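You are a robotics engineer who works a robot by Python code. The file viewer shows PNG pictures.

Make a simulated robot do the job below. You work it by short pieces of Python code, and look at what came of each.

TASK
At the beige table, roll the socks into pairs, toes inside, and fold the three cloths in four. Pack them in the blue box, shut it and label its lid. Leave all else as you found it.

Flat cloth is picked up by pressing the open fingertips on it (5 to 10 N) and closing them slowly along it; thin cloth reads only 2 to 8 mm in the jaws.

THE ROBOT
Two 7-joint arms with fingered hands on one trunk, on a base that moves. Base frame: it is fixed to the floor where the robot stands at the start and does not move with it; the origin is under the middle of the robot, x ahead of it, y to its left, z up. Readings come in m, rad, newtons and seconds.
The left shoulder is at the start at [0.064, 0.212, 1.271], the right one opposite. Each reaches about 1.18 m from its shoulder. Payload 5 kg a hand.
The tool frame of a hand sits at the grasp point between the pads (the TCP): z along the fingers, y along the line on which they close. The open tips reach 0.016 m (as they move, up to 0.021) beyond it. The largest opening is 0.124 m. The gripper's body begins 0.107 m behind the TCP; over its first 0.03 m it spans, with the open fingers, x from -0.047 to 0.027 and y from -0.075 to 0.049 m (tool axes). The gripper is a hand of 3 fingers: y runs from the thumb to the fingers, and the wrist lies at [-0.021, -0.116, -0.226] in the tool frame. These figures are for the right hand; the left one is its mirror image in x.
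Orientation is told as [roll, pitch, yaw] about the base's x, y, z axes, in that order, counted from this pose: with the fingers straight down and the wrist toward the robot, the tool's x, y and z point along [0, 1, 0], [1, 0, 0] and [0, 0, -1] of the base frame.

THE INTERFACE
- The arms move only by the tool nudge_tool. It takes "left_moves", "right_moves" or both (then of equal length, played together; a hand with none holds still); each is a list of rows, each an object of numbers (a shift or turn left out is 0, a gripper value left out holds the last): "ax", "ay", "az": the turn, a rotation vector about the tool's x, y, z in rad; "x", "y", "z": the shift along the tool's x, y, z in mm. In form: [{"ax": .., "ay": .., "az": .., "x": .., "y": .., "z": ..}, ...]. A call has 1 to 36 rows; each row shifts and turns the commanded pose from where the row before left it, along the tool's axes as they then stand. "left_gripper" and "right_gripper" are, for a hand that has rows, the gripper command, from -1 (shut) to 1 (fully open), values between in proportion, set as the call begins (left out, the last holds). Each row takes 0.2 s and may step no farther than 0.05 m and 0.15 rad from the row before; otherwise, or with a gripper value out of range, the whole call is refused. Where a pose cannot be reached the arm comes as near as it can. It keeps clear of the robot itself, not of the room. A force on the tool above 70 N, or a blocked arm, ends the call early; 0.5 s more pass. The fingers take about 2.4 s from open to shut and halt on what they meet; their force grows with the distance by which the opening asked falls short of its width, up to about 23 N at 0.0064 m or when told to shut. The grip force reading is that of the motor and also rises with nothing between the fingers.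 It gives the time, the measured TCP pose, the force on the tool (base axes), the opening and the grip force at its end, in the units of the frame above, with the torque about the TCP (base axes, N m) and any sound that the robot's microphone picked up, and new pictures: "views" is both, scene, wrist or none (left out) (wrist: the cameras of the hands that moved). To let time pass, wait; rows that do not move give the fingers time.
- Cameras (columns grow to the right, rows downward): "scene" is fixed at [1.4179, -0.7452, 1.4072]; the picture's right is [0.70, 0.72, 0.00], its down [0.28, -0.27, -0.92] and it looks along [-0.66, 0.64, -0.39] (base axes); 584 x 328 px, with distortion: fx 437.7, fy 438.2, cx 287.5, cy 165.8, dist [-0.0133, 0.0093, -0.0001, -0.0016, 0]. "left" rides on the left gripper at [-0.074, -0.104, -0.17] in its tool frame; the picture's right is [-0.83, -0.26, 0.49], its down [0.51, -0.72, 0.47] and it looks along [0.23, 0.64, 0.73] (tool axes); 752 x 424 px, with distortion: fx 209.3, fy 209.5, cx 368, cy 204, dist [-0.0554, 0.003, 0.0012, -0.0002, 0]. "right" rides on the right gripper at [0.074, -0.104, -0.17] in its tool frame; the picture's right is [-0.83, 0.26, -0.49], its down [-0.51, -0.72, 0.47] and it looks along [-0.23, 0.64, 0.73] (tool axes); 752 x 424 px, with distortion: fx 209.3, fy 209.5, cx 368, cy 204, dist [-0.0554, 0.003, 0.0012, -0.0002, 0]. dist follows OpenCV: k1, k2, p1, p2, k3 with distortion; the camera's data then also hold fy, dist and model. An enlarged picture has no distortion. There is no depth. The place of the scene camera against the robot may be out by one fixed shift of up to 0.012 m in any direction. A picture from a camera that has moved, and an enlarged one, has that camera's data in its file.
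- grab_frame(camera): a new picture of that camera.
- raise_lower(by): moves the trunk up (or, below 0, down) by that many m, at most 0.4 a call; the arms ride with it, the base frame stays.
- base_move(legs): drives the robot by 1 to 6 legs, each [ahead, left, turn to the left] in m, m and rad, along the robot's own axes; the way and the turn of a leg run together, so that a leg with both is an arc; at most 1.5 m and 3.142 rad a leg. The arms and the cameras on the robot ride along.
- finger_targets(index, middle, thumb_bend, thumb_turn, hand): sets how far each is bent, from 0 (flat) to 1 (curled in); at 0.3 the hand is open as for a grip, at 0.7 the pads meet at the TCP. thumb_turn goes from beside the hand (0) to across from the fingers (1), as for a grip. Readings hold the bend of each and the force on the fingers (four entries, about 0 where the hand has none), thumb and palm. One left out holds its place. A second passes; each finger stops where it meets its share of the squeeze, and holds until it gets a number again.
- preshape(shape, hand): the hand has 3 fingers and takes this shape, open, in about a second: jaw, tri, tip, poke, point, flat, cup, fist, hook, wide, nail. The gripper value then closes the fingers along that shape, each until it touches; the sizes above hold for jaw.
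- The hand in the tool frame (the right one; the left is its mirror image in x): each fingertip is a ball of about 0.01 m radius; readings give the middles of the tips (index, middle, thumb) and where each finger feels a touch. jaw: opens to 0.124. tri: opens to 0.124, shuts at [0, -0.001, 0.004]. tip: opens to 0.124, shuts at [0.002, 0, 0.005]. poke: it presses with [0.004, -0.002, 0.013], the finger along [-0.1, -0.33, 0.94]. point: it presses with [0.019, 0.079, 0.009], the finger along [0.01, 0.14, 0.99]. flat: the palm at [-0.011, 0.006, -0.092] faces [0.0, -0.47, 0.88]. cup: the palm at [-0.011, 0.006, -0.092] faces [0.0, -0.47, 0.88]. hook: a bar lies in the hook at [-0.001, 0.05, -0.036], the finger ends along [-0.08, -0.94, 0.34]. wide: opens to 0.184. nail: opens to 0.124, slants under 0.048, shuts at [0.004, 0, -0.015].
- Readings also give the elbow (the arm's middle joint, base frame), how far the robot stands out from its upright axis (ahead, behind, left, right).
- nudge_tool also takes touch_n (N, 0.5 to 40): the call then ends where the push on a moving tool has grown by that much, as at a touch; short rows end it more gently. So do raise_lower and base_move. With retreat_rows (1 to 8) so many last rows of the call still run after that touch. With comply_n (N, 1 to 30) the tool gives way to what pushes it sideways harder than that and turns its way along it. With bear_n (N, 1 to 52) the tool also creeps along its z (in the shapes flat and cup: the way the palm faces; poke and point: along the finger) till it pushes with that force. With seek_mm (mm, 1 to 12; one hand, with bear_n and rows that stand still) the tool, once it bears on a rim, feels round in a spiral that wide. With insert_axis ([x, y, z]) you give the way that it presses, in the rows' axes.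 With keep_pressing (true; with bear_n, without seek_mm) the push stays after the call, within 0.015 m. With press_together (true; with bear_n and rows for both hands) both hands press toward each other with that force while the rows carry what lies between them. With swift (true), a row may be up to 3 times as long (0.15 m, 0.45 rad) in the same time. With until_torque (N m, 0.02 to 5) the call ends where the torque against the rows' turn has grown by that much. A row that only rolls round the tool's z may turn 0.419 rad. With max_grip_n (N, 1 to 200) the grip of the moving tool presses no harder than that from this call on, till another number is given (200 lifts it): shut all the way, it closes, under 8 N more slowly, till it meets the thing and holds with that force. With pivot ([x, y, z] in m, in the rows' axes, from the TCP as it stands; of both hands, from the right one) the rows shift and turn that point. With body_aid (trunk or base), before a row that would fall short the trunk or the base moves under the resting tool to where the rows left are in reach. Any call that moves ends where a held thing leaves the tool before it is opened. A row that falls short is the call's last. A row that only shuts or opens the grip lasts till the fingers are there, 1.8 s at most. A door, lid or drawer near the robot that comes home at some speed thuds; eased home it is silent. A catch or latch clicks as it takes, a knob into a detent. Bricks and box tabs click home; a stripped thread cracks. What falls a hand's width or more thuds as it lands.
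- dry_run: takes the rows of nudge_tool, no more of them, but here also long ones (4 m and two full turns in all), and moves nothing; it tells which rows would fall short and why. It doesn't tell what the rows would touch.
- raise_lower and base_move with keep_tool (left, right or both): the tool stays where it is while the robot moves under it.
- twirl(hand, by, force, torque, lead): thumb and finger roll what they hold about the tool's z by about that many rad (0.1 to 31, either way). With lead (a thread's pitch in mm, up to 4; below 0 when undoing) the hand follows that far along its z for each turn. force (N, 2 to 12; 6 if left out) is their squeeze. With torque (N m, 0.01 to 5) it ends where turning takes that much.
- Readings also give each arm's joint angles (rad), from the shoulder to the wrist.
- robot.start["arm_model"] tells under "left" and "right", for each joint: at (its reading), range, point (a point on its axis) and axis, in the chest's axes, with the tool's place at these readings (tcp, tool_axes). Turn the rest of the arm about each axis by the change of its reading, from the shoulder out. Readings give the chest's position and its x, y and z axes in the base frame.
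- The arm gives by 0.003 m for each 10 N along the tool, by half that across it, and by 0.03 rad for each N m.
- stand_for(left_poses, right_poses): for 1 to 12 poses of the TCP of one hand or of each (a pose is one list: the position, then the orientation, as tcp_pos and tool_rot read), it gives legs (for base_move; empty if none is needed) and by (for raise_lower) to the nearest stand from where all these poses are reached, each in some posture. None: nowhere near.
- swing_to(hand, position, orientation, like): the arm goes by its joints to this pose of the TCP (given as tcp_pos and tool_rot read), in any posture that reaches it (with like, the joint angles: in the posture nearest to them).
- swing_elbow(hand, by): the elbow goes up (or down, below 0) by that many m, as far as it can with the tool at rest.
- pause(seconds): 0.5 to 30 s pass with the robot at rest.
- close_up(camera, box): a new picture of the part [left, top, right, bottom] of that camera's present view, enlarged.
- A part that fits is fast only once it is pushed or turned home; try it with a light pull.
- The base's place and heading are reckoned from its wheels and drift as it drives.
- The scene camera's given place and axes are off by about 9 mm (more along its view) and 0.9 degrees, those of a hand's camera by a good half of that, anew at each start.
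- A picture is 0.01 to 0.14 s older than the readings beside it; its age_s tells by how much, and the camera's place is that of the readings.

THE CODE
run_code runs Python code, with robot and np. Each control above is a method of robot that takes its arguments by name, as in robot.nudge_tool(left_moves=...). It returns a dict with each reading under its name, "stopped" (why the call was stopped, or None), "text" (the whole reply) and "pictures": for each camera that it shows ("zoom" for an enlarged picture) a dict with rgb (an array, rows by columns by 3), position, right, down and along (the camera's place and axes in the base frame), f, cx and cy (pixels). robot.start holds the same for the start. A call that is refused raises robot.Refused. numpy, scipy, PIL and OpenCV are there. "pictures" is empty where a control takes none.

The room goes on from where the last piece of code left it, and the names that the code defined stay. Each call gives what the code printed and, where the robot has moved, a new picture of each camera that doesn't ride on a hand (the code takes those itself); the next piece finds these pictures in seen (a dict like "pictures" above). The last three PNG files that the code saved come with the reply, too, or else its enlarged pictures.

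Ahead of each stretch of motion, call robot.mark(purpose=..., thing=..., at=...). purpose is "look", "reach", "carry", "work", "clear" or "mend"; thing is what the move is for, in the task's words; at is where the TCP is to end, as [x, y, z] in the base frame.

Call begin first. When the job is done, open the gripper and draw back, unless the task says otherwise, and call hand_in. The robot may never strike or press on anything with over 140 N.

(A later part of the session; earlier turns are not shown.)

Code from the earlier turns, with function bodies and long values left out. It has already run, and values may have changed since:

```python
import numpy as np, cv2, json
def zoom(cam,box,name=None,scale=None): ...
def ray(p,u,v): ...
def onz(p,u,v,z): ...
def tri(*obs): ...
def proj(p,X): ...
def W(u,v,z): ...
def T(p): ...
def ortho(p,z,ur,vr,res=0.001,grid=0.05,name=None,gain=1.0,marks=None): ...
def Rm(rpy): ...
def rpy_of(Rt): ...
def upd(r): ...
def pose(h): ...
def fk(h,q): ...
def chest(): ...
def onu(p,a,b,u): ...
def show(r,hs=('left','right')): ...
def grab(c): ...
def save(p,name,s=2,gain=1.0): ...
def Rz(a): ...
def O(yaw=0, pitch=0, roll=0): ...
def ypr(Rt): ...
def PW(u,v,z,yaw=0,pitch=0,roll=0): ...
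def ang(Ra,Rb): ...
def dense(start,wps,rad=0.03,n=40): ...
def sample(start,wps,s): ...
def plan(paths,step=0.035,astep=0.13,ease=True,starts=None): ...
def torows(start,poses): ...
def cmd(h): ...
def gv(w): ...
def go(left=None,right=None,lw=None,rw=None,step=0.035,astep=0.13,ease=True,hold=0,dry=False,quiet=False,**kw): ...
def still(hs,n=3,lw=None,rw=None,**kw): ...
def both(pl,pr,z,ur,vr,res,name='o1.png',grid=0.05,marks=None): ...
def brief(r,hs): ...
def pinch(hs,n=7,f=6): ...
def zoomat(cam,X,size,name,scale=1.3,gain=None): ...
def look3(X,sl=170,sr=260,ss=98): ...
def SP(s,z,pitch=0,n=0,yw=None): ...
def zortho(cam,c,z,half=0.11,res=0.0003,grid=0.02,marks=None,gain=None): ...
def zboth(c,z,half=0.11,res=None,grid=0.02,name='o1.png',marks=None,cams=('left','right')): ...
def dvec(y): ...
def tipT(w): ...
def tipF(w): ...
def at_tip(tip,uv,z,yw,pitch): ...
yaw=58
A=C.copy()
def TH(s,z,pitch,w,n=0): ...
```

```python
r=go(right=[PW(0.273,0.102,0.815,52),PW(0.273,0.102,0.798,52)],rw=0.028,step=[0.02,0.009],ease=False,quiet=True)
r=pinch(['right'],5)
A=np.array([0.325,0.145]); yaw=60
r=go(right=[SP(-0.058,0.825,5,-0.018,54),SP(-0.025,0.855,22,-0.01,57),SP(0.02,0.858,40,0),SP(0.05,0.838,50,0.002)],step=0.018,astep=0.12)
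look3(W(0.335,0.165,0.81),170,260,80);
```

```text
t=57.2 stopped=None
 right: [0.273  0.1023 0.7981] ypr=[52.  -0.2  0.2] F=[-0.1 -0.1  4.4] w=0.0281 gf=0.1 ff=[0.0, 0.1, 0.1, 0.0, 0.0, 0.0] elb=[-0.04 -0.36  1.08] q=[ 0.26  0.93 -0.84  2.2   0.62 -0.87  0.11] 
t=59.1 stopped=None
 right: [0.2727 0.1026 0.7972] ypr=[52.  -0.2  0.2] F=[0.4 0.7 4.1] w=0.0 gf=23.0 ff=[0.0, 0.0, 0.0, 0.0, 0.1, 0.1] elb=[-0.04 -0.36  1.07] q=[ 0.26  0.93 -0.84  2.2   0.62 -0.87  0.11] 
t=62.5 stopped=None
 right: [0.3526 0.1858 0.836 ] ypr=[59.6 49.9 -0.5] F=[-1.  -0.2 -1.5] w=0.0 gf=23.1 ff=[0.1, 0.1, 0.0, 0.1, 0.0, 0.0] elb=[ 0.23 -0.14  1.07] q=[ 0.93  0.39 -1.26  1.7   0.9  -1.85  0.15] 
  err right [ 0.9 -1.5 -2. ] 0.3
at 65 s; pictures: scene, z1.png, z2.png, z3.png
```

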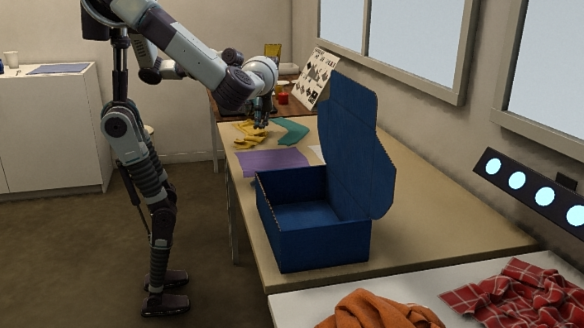

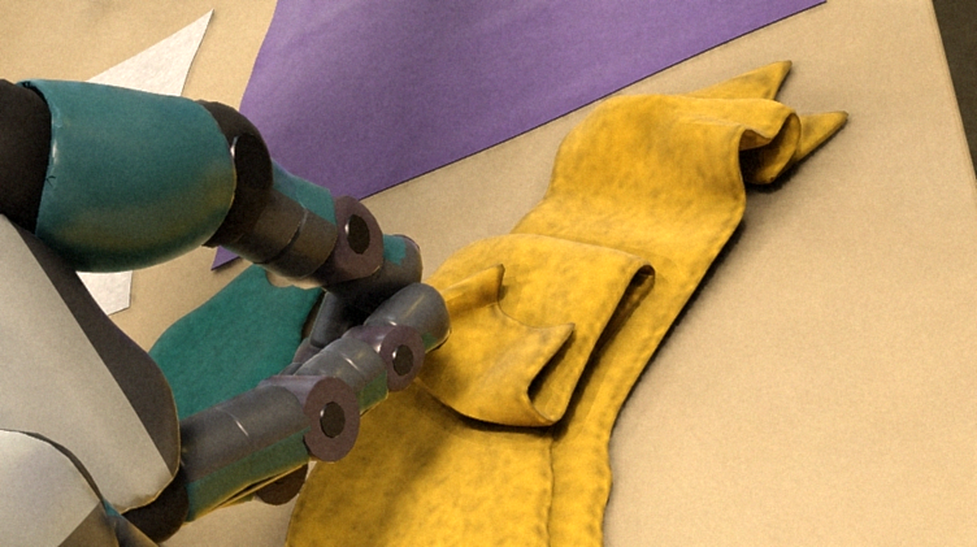

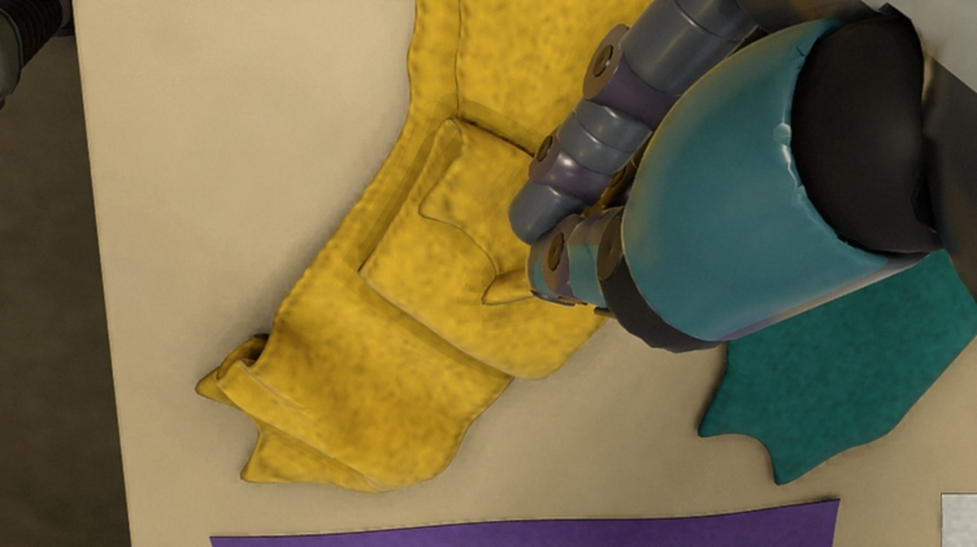

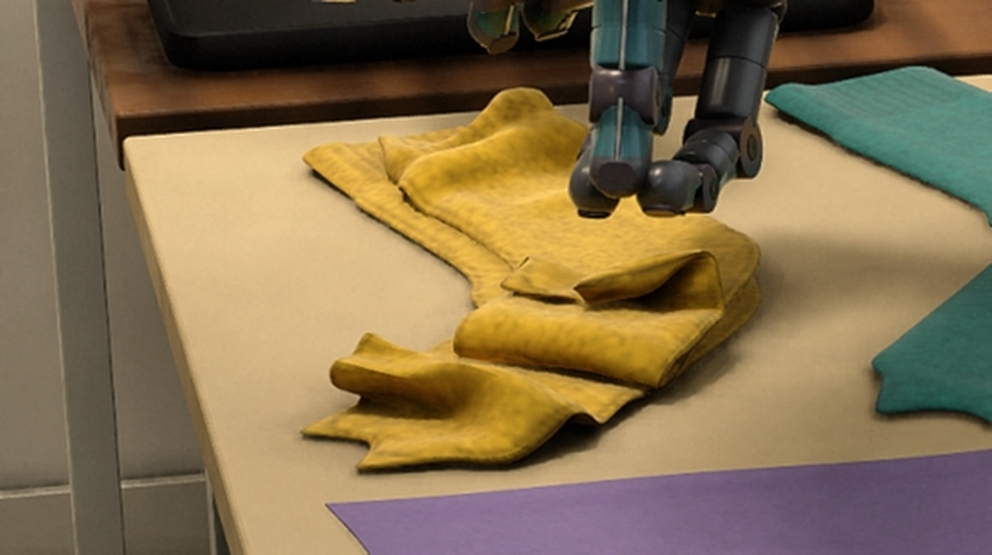

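```python
ZR=0.778; ZL=0.7845
q=zoomat('right',W(0.28,0.11,0.785),200,None)
im=ortho(q,0.782,(0.21,0.37),(0.03,0.19),0.0003,0.02,'o1.png',1.1)
robot.mark(purpose='mend',thing='yellow socks',at=list(W(0.27,0.10,0.797)))
r=go(right=[SP(0.0,0.86,25,-0.005),PW(0.278,0.108,0.84,50,-7)],rw=0.034,step=0.025,quiet=True)
q=zoomat('right',W(0.28,0.11,0.785),200,None)
im=ortho(q,0.782,(0.21,0.37),(0.03,0.19),0.0003,0.02,'o2.png',1.1)
```

```text
at 70 s; pictures: scene, o1.png, o2.png
```

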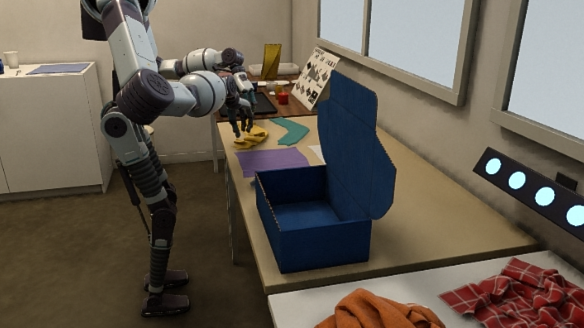

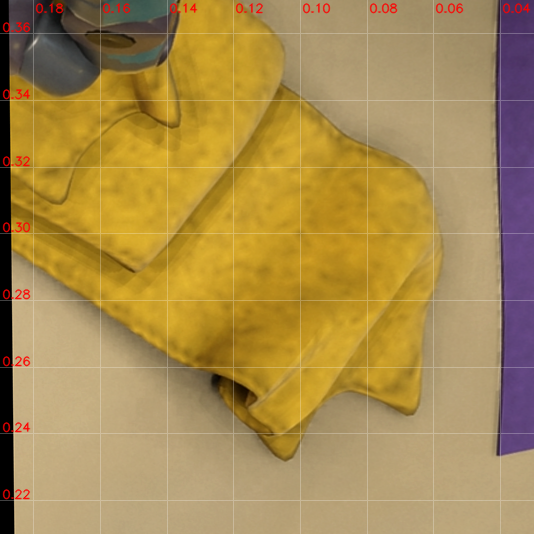

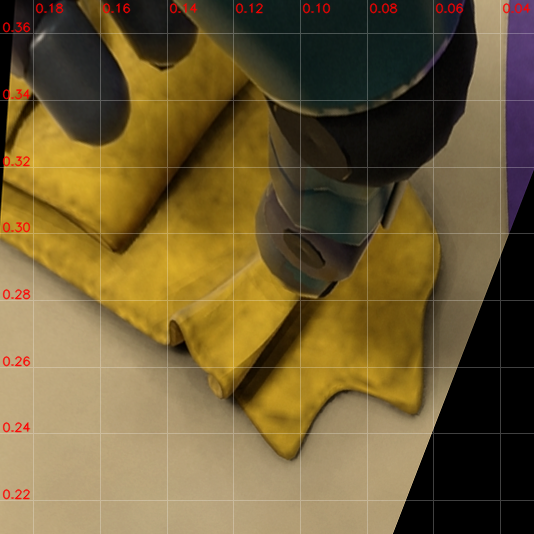

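```python
A=np.array([0.253,0.080]); yaw=50
r=go(right=[TH(0,0.805,-5,0.034),TH(0,ZR+0.0135,-5,0.034)],step=[0.02,0.008],ease=False,quiet=True)
r=pinch(['right'],5,7)
A=np.array([0.318,0.132]); yaw=60
r=go(right=[SP(-0.045,0.828,8,-0.018,54)],step=0.012)
look3(W(0.29,0.12,0.81),150,260,70);
```

```text
t=72.2 stopped=None
 right: [0.271  0.1005 0.7976] ypr=[49.9 -4.8  0.1] F=[-0.2 -0.2  5.6] w=0.0344 gf=0.0 ff=[0.0, 0.1, 0.0, 0.0, 0.0, 0.0] elb=[-0.03 -0.38  1.11] q=[ 0.31  1.   -0.96  2.21  0.51 -0.71  0.27] 
t=73.9 stopped=None
 right: [0.2713 0.1011 0.7975] ypr=[49.9 -4.9 -0. ] F=[ 0.4 -0.1  7.5] w=0.0 gf=15.0 ff=[0.1, 0.0, 0.0, 0.0, 0.6, 0.0] elb=[-0.03 -0.38  1.11] q=[ 0.31  1.   -0.96  2.2   0.51 -0.7   0.27] 
t=75.4 stopped=None
 right: [0.2791 0.1019 0.8254] ypr=[54.4  7.8 -0.1] F=[-0.2  0.1 -0.4] w=0.0 gf=23.1 ff=[0.1, 0.0, 0.1, 0.1, 0.0, 0.0] elb=[ 0.03 -0.36  1.1 ] q=[ 0.51  0.94 -1.02  2.22  0.7  -1.04  0.18] 
  err right [-0.8 -0.1 -2.6] 0.5
at 76 s; pictures: scene, z1.png, z2.png, z3.png
```

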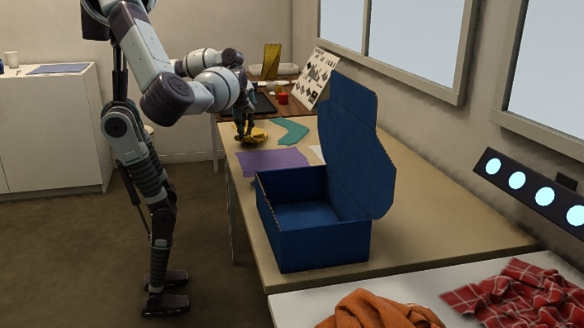

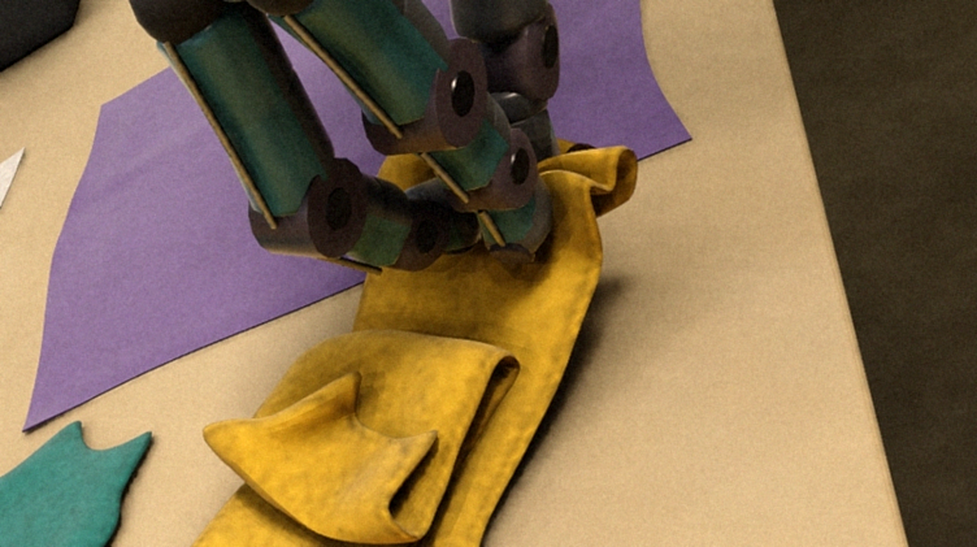

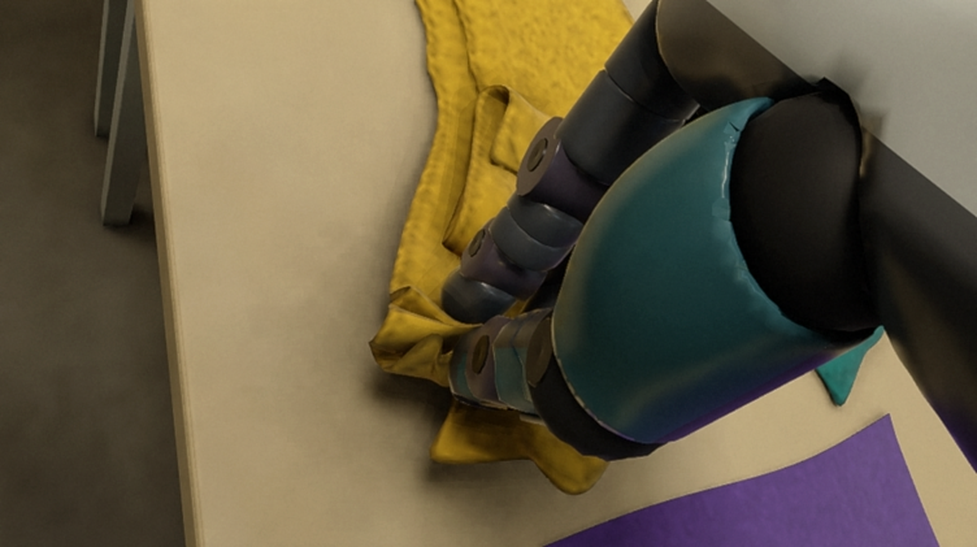

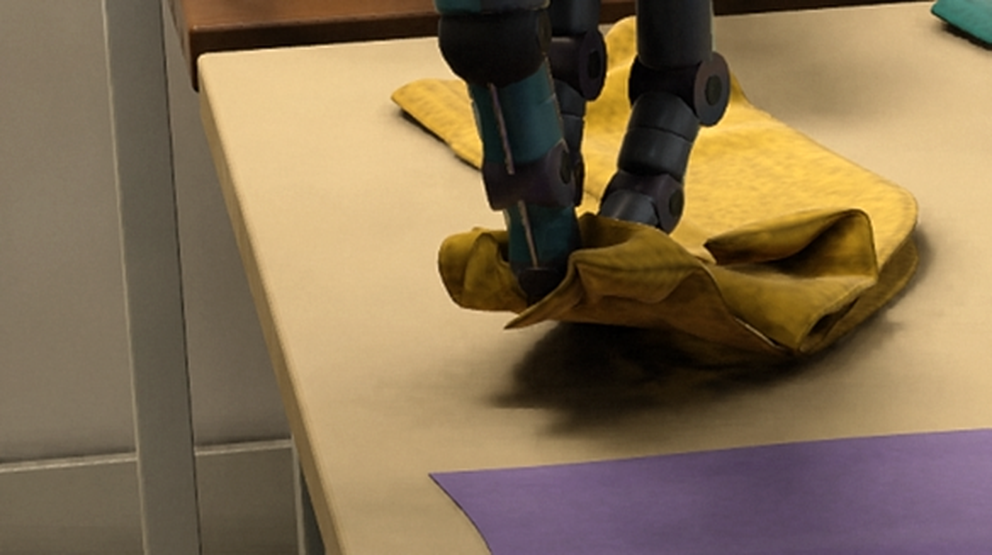

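```python
robot.mark(purpose='work',thing='yellow socks',at=list(SP(0.04,0.826)[0]))
r=go(right=[SP(-0.02,0.843,25,-0.008,58),SP(0.015,0.842,42,0),SP(0.046,0.826,52,0.003)],step=0.016,astep=0.12,quiet=True)
look3(W(0.335,0.16,0.81),150,260,70);
```

```text
at 79 s; pictures: scene, z1.png, z2.png, z3.png
```

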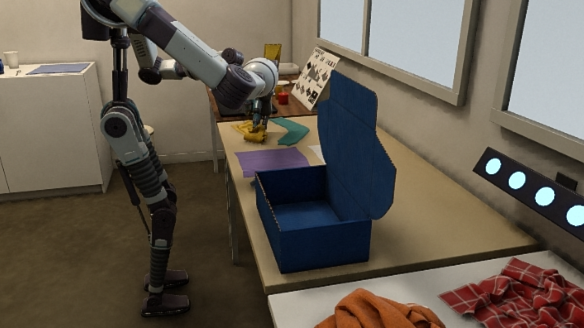

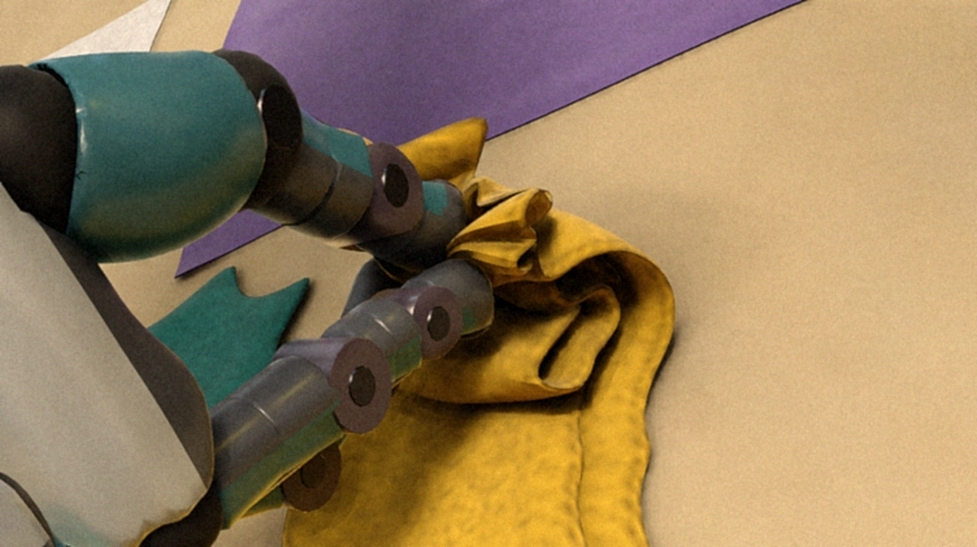

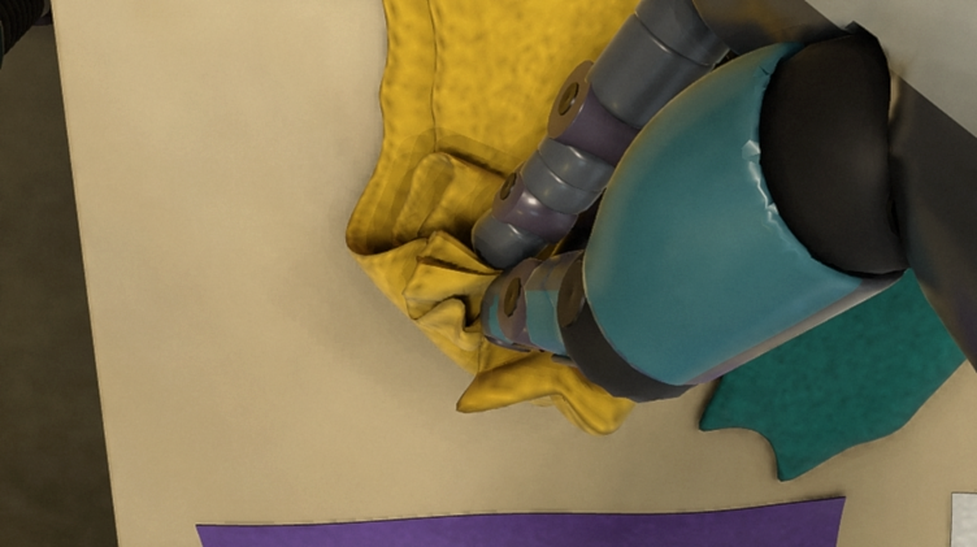

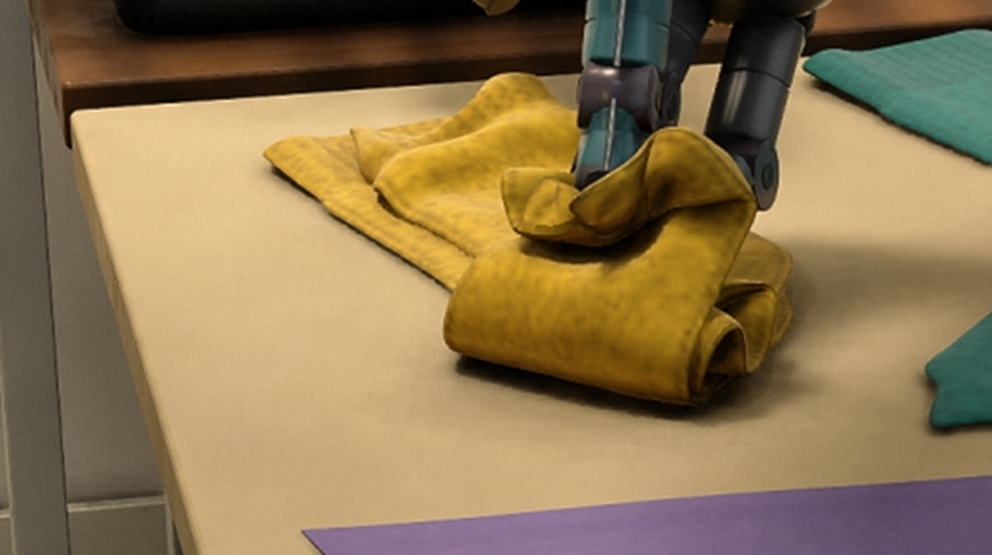

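```python
r=go(right=[SP(0.066,0.821,52,0.003),SP(0.074,0.812,52,0.003)],step=0.01,quiet=True)
r=go(right=[TH(0.074,0.823,35,0.028,0.003),TH(0.08,0.818,20,0.035,0.003),TH(0.082,0.805,4,0.035,0.003),TH(0.08,0.845,0,0.035,0.003),SP(0.04,0.862,-15,0)],rw=0.035,step=[0.012,0.012,0.012,0.02,0.03],ease=False)
look3(W(0.345,0.18,0.80),150,260,70);
```

```text
t=83.3 stopped=None
 right: [0.3372 0.1659 0.8609] ypr=[ 60.1 -15.   -0.3] F=[0.3 0.1 0.7] w=0.0352 gf=0.0 ff=[0.0, 0.0, 0.0, 0.0, 0.0, 0.0] elb=[ 0.04 -0.37  1.12] q=[ 0.59  0.96 -1.1   2.15  0.76 -0.56  0.07] 
  err right [-0.8 -0.8 -1.1] 0.3
at 83 s; pictures: scene, z1.png, z2.png, z3.png
```

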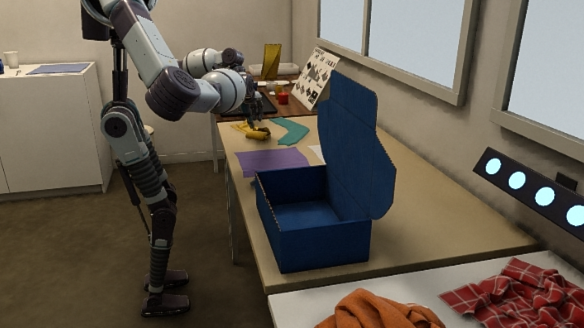

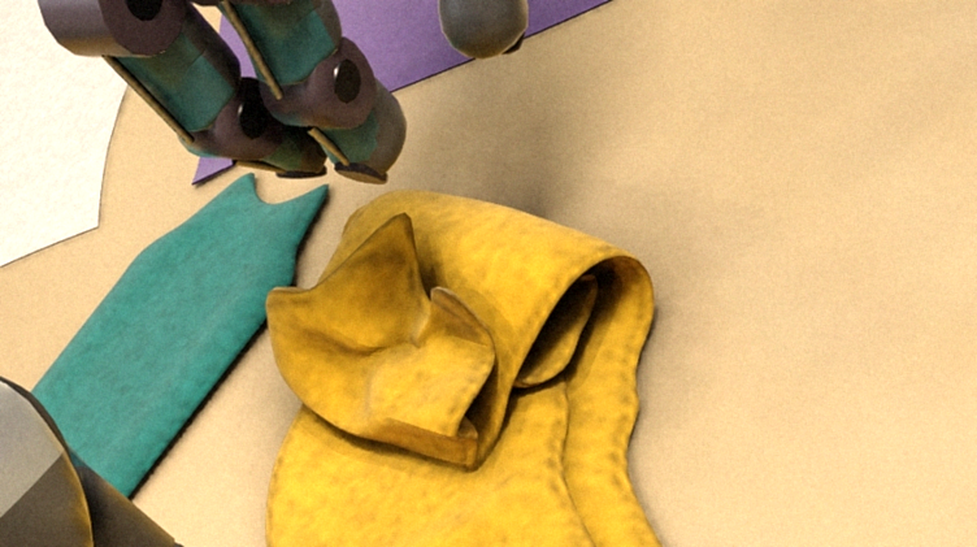

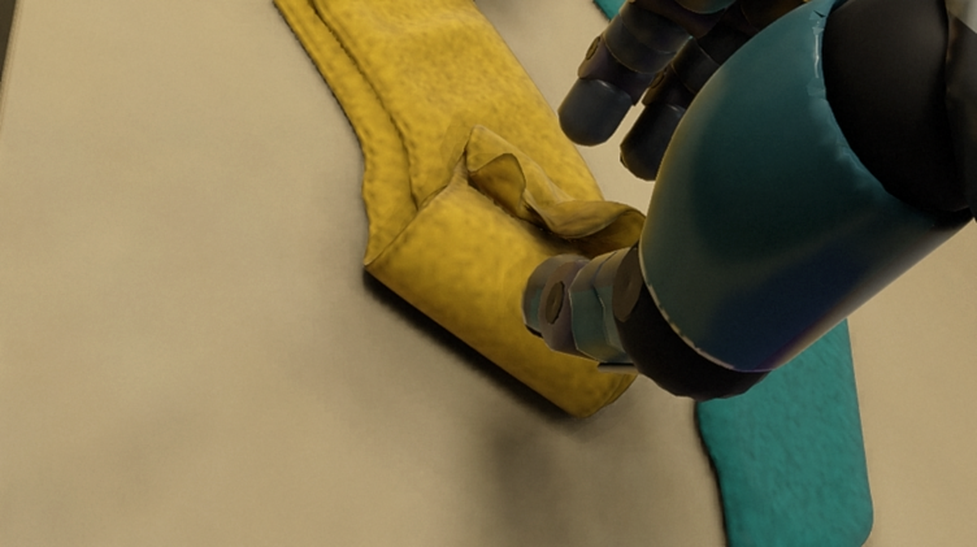

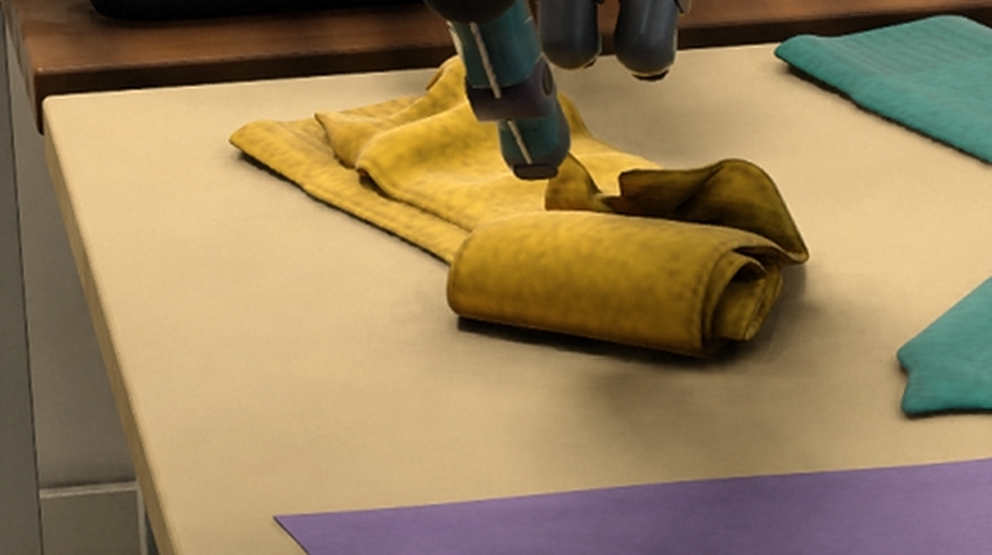

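```python
zboth((0.35,0.25),0.79,0.16)
```

```text
at 83 s; pictures: o1.png
```

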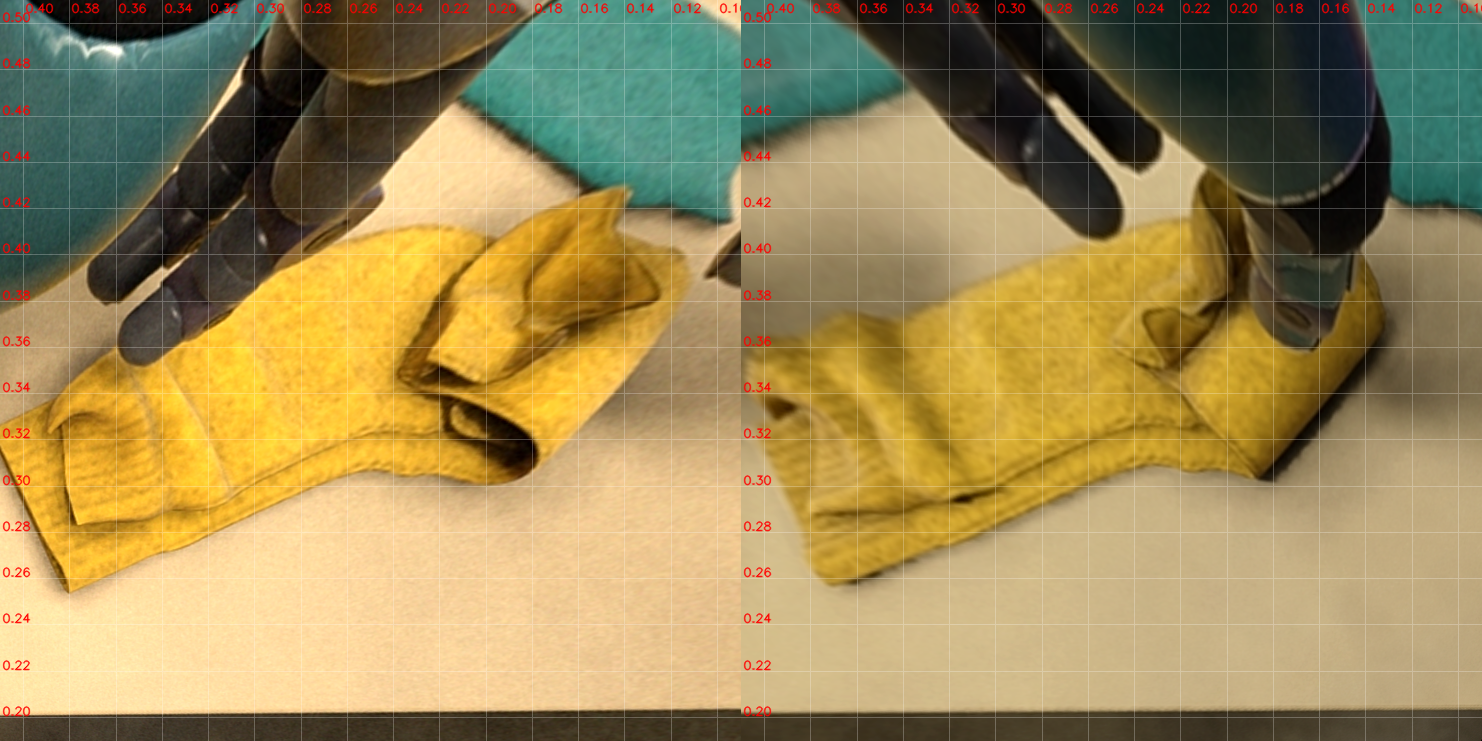

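```python
A=np.array([0.349,0.174]); yaw=55
r=go(right=[TH(-0.042,0.83,-7,0.088),TH(-0.04,ZR+0.012,-7,0.088)],rw=0.088,step=[0.012,0.014],quiet=True)
r=go(right=[TH(-0.02,ZR+0.0115,-20,0.02)],rw=0.02,step=0.002,astep=0.035,ease=False,hold=1)
look3(W(0.35,0.175,0.80),150,260,70);
```

```text
t=87.2 stopped=None
 right: [0.3479 0.1724 0.8007] ypr=[ 55.  -20.1  -0. ] F=[0.2 0.4 3.2] w=0.0159 gf=4.5 ff=[0.0, 0.0, 0.0, 0.0, 1.8, 0.0] elb=[ 0.01 -0.35  1.08] q=[ 0.45  0.9  -1.06  2.03  0.59 -0.4   0.14] 
  err right [0.  0.  0.1] 0.1
at 87 s; pictures: scene, z1.png, z2.png, z3.png
```

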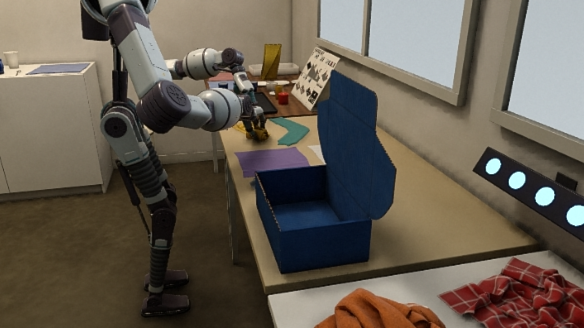

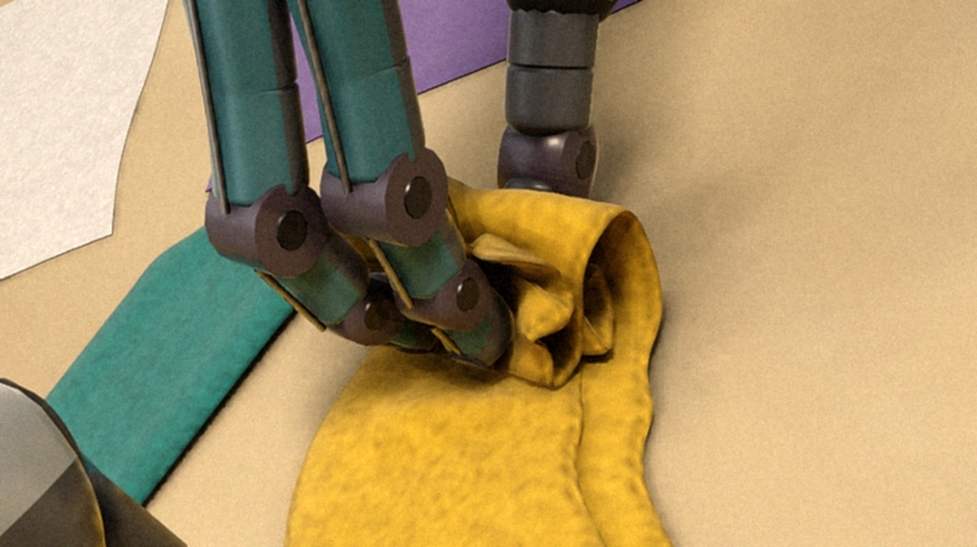

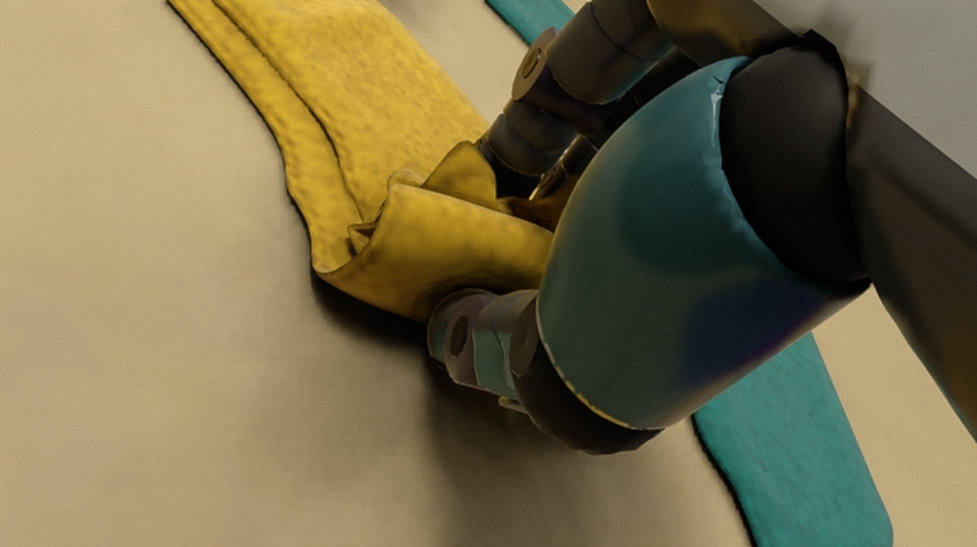

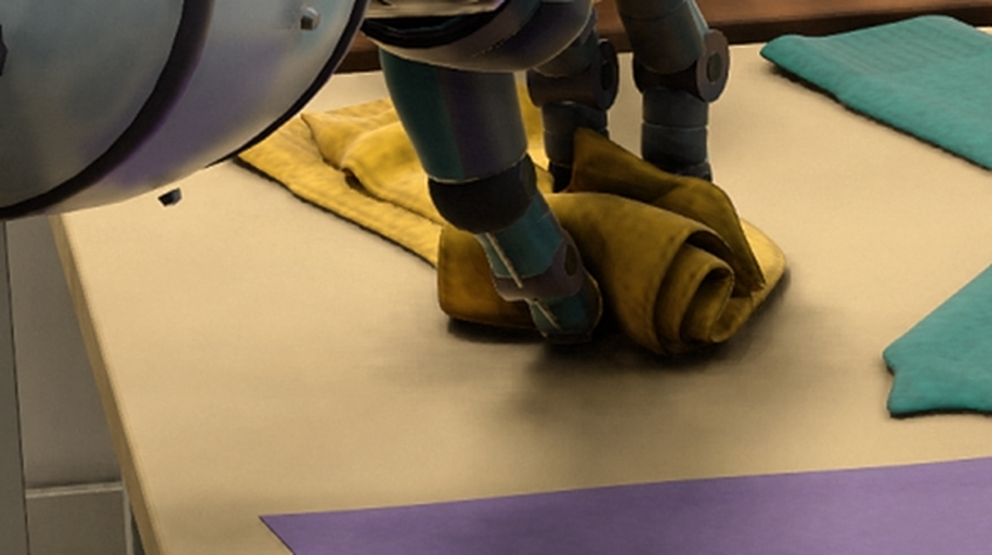

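```python
r=go(right=[PW(0.347,0.174,0.806,57,-5),PW(0.352,0.187,0.816,66,25),PW(0.358,0.208,0.814,80,55)],rw=0.011,step=0.012,astep=0.11)
look3(W(0.355,0.205,0.80),170,260,70);
```

```text
t=90.8 stopped=None
 right: [0.3584 0.2081 0.8129] ypr=[80.  55.  -0.2] F=[-1.1  0.3 -1.2] w=0.0081 gf=0.4 ff=[0.1, 0.1, 0.1, 0.0, 0.0, 0.0] elb=[ 0.27 -0.1   1.1 ] q=[ 1.04  0.3  -1.49  1.62  0.92 -1.79 -0.07] 
  err right [ 0.4  0.1 -1.1] 0.2
at 91 s; pictures: scene, z1.png, z2.png, z3.png
```

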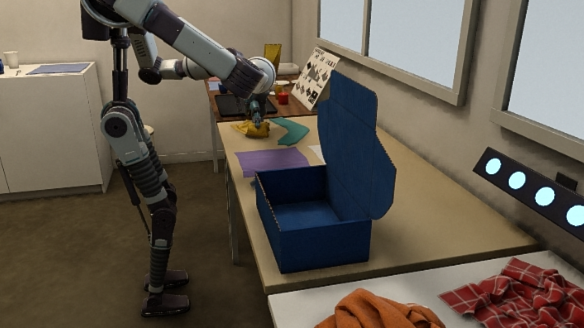

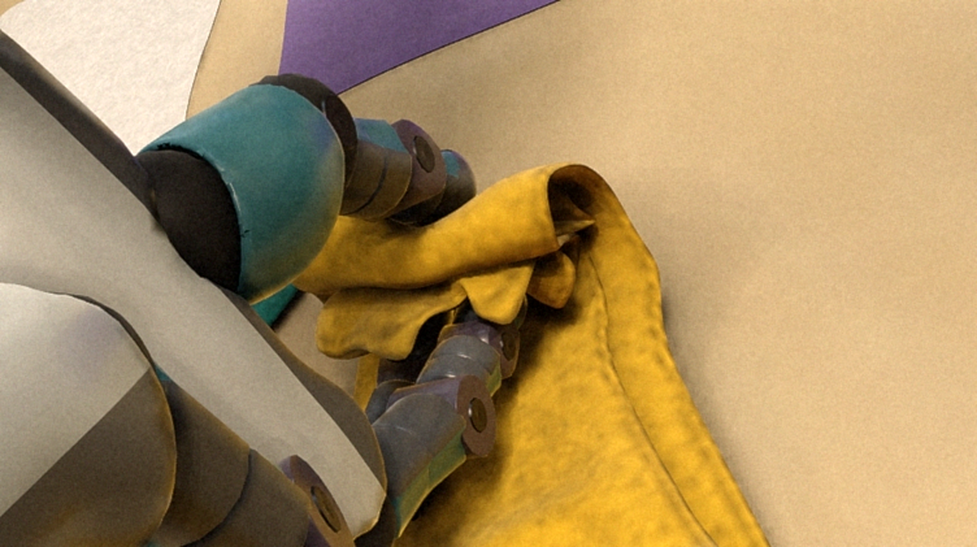

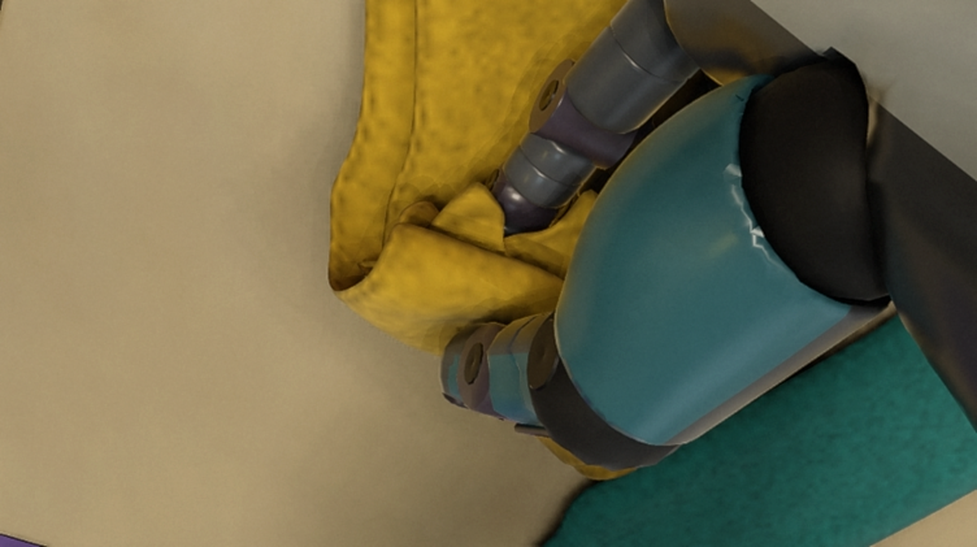

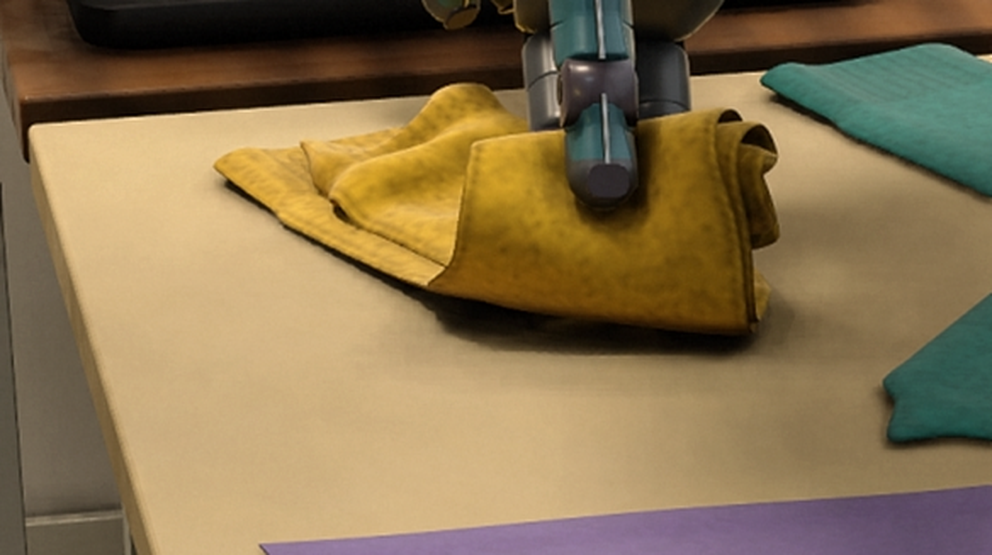

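```python
A=np.array([0.358,0.208]); yaw=82
r=go(right=[TH(0.0,0.829,40,0.028),TH(0.016,0.827,22,0.048),TH(0.032,0.813,5,0.05),TH(0.03,0.85,0,0.05),SP(0.015,0.865,-20,0,90)],rw=0.05,step=[0.012,0.012,0.01,0.02,0.03],ease=False)
look3(W(0.355,0.235,0.80),170,260,70);
```

```text
t=93.8 stopped=None
 right: [0.3611 0.2223 0.8644] ypr=[ 89.8 -20.1  -0.1] F=[0.  0.9 0.5] w=0.0474 gf=0.2 ff=[0.0, 0.1, 0.0, 0.0, 0.1, 0.0] elb=[ 0.1  -0.3   1.08] q=[ 0.7   0.78 -1.06  1.89  1.63 -0.78 -0.97] 
  err right [ 1.  -0.5 -0.6] 0.3
at 94 s; pictures: scene, z1.png, z2.png, z3.png
```

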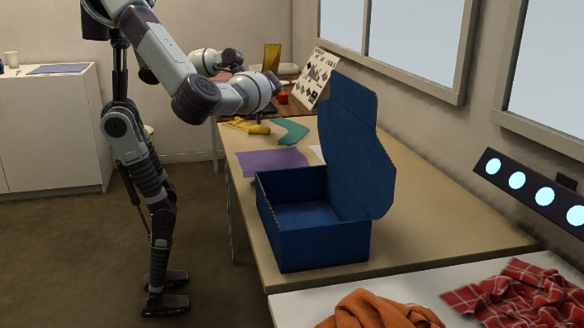

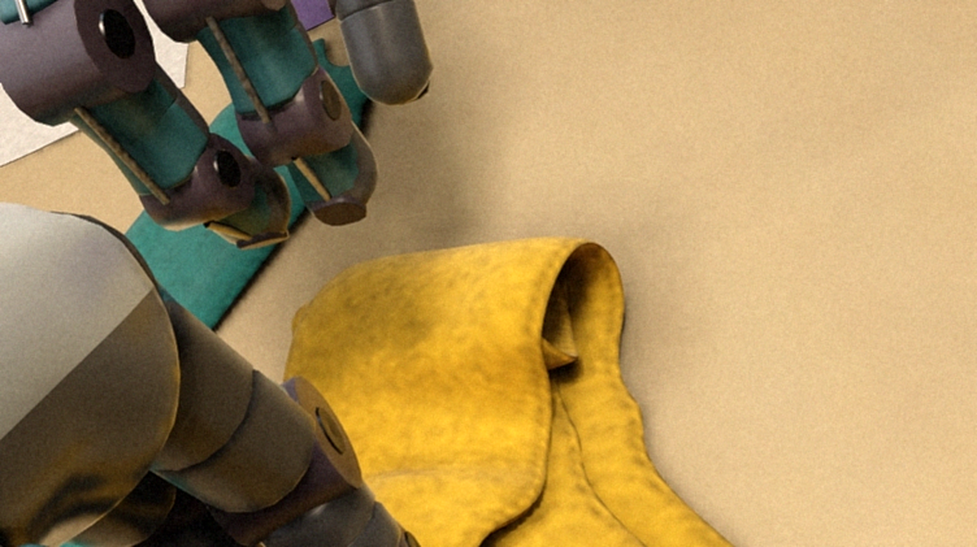

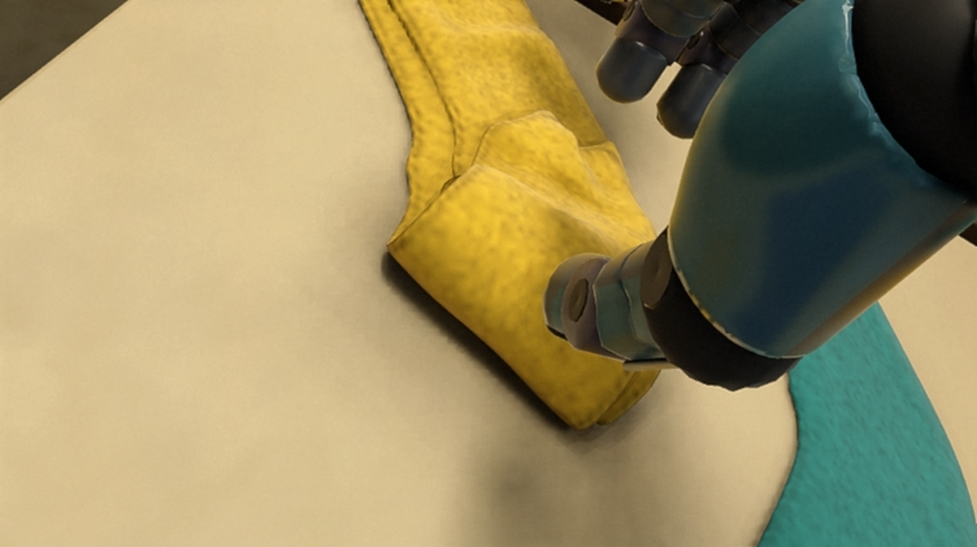

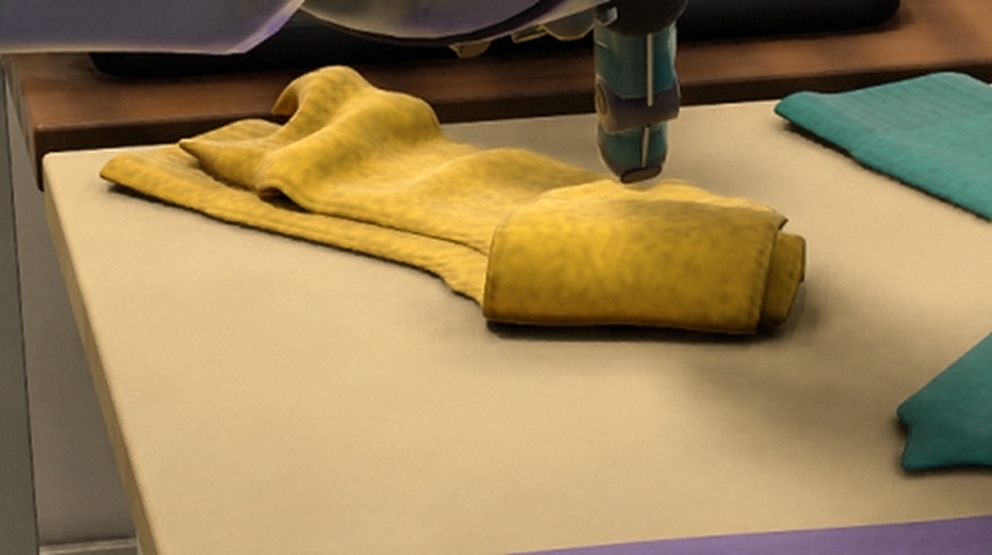

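```python
zboth((0.33,0.30),0.79,0.16)
zoomat('left',W(0.32,0.28,0.79),300,'z1.png');
```

```text
at 94 s; pictures: o1.png, z1.png
```

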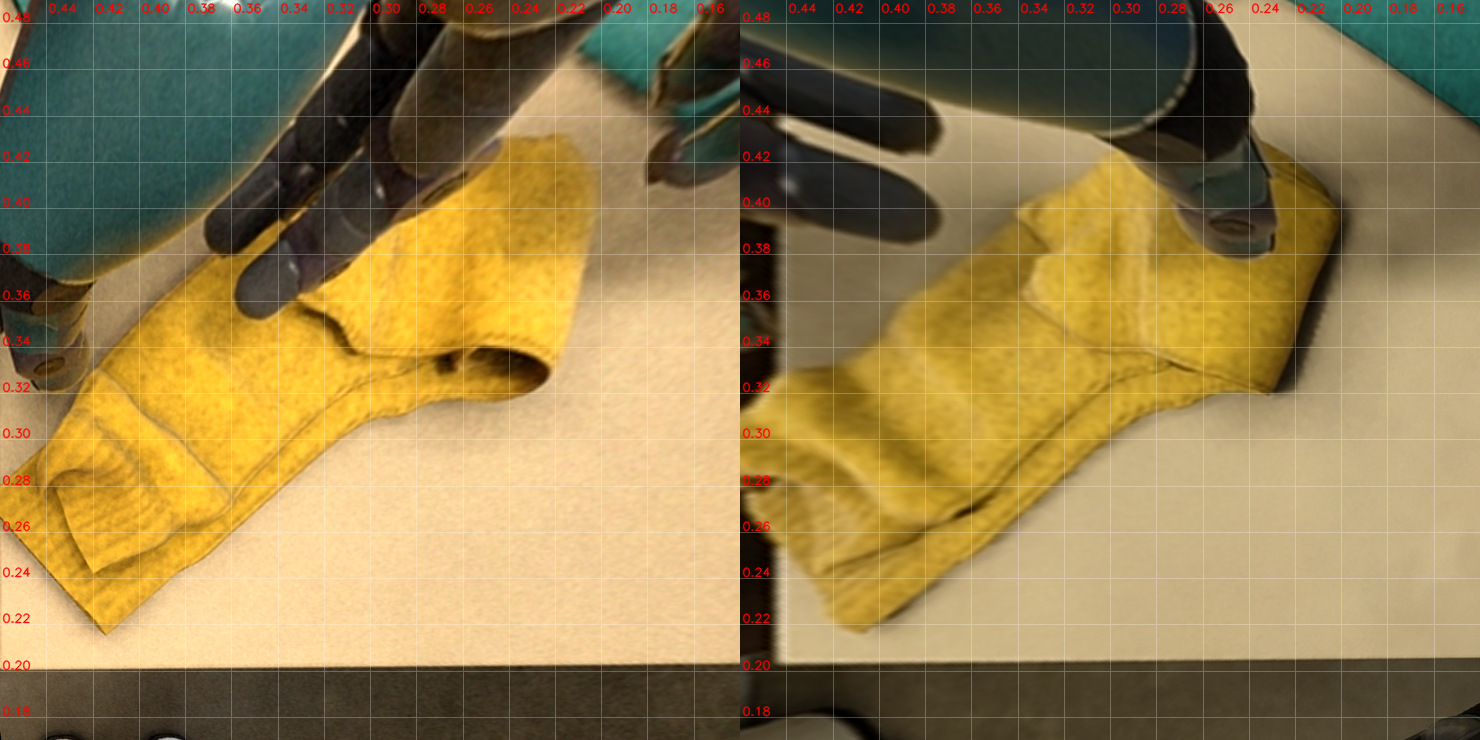

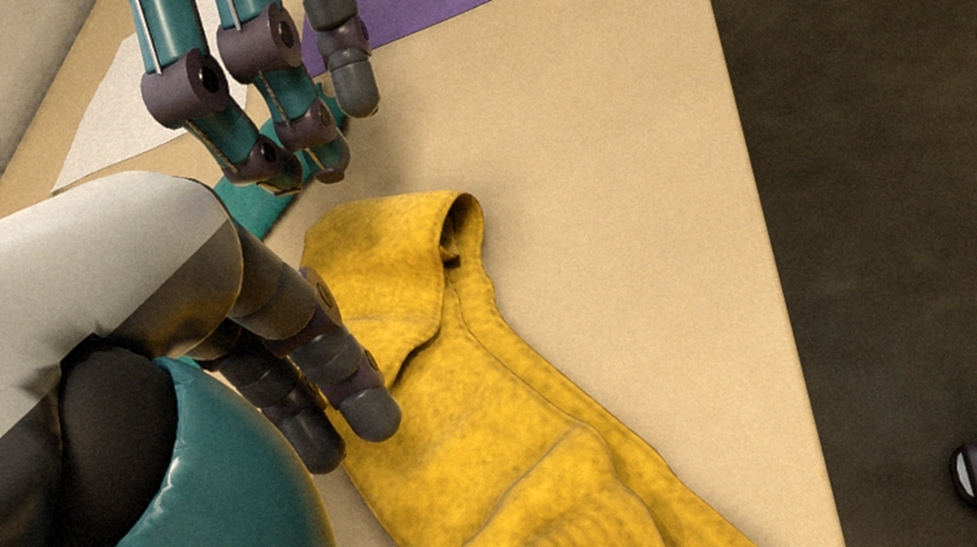

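```python
A=np.array([0.362,0.214]); yaw=80
robot.mark(purpose='mend',thing='yellow socks',at=list(SP(0.08,0.803)[0]))
r=go(right=[SP(0.05,0.855,-8),SP(0.08,0.825,0),SP(0.08,0.8025,0)],left=[PW(0.35,0.48,0.88,-72),PW(0.37,0.52,0.89,-78),PW(0.37,0.525,0.89,-78)],rw=0.034,step=[0.03,0.025,0.01])
r=go(right=[SP(0.077,0.8025,0),SP(0.074,0.806,0),SP(0.074,0.806,0)],rw=0.0,step=0.0016,ease=False,hold=2)
r=go(right=[SP(0.064,0.835,18)],step=0.012)
look3(W(0.37,0.28,0.81),150,260,70);
```

```text
t=96.0 stopped=None
 left: [0.37   0.5259 0.8907] ypr=[-77.8   0.1   0.1] F=[ 0.1 -0.1 -0.2] w=0.0511 gf=0.0 ff=[0.0, 0.0, 0.0, 0.0, 0.0, 0.0] elb=[-0.05  0.78  1.06] q=[ 0.21  0.83 -0.18  1.93  1.38 -1.39 -0.97]
 right: [0.3749 0.2939 0.8025] ypr=[80.1  0.   0.1] F=[0.1 0.5 1. ] w=0.0326 gf=0.0 ff=[0.0, 0.0, 0.0, 0.0, 0.0, 0.0] elb=[ 0.17 -0.21  1.06] q=[ 0.8   0.56 -1.23  1.82  1.01 -0.94 -0.32] 
  err left [-0.   0.9  0.7] 0.2
  err right [-1.   1.1  0. ] 0.1
t=97.8 stopped=None
 right: [0.3743 0.2866 0.806 ] ypr=[80.1 -0.1  0.1] F=[-0.1  0.9 -0.1] w=0.0 gf=23.1 ff=[0.1, 0.0, 0.1, 0.0, 0.0, 0.0] elb=[ 0.17 -0.22  1.06] q=[ 0.8   0.57 -1.23  1.84  1.02 -0.94 -0.32] 
  err right [-0.5 -0.2  0. ] 0.2
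t=99.4 stopped=None
 right: [0.3736 0.2767 0.8354] ypr=[80.  18.3 -0.1] F=[-0.5  0.5 -0.6] w=0.0 gf=22.7 ff=[0.0, 0.0, 0.0, 0.0, 0.0, 0.0] elb=[ 0.22 -0.18  1.08] q=[ 0.94  0.47 -1.3   1.83  0.95 -1.31 -0.15] 
  err right [ 0.4 -0.3  0.4] 0.4
at 99 s; pictures: scene, z1.png, z2.png, z3.png
```

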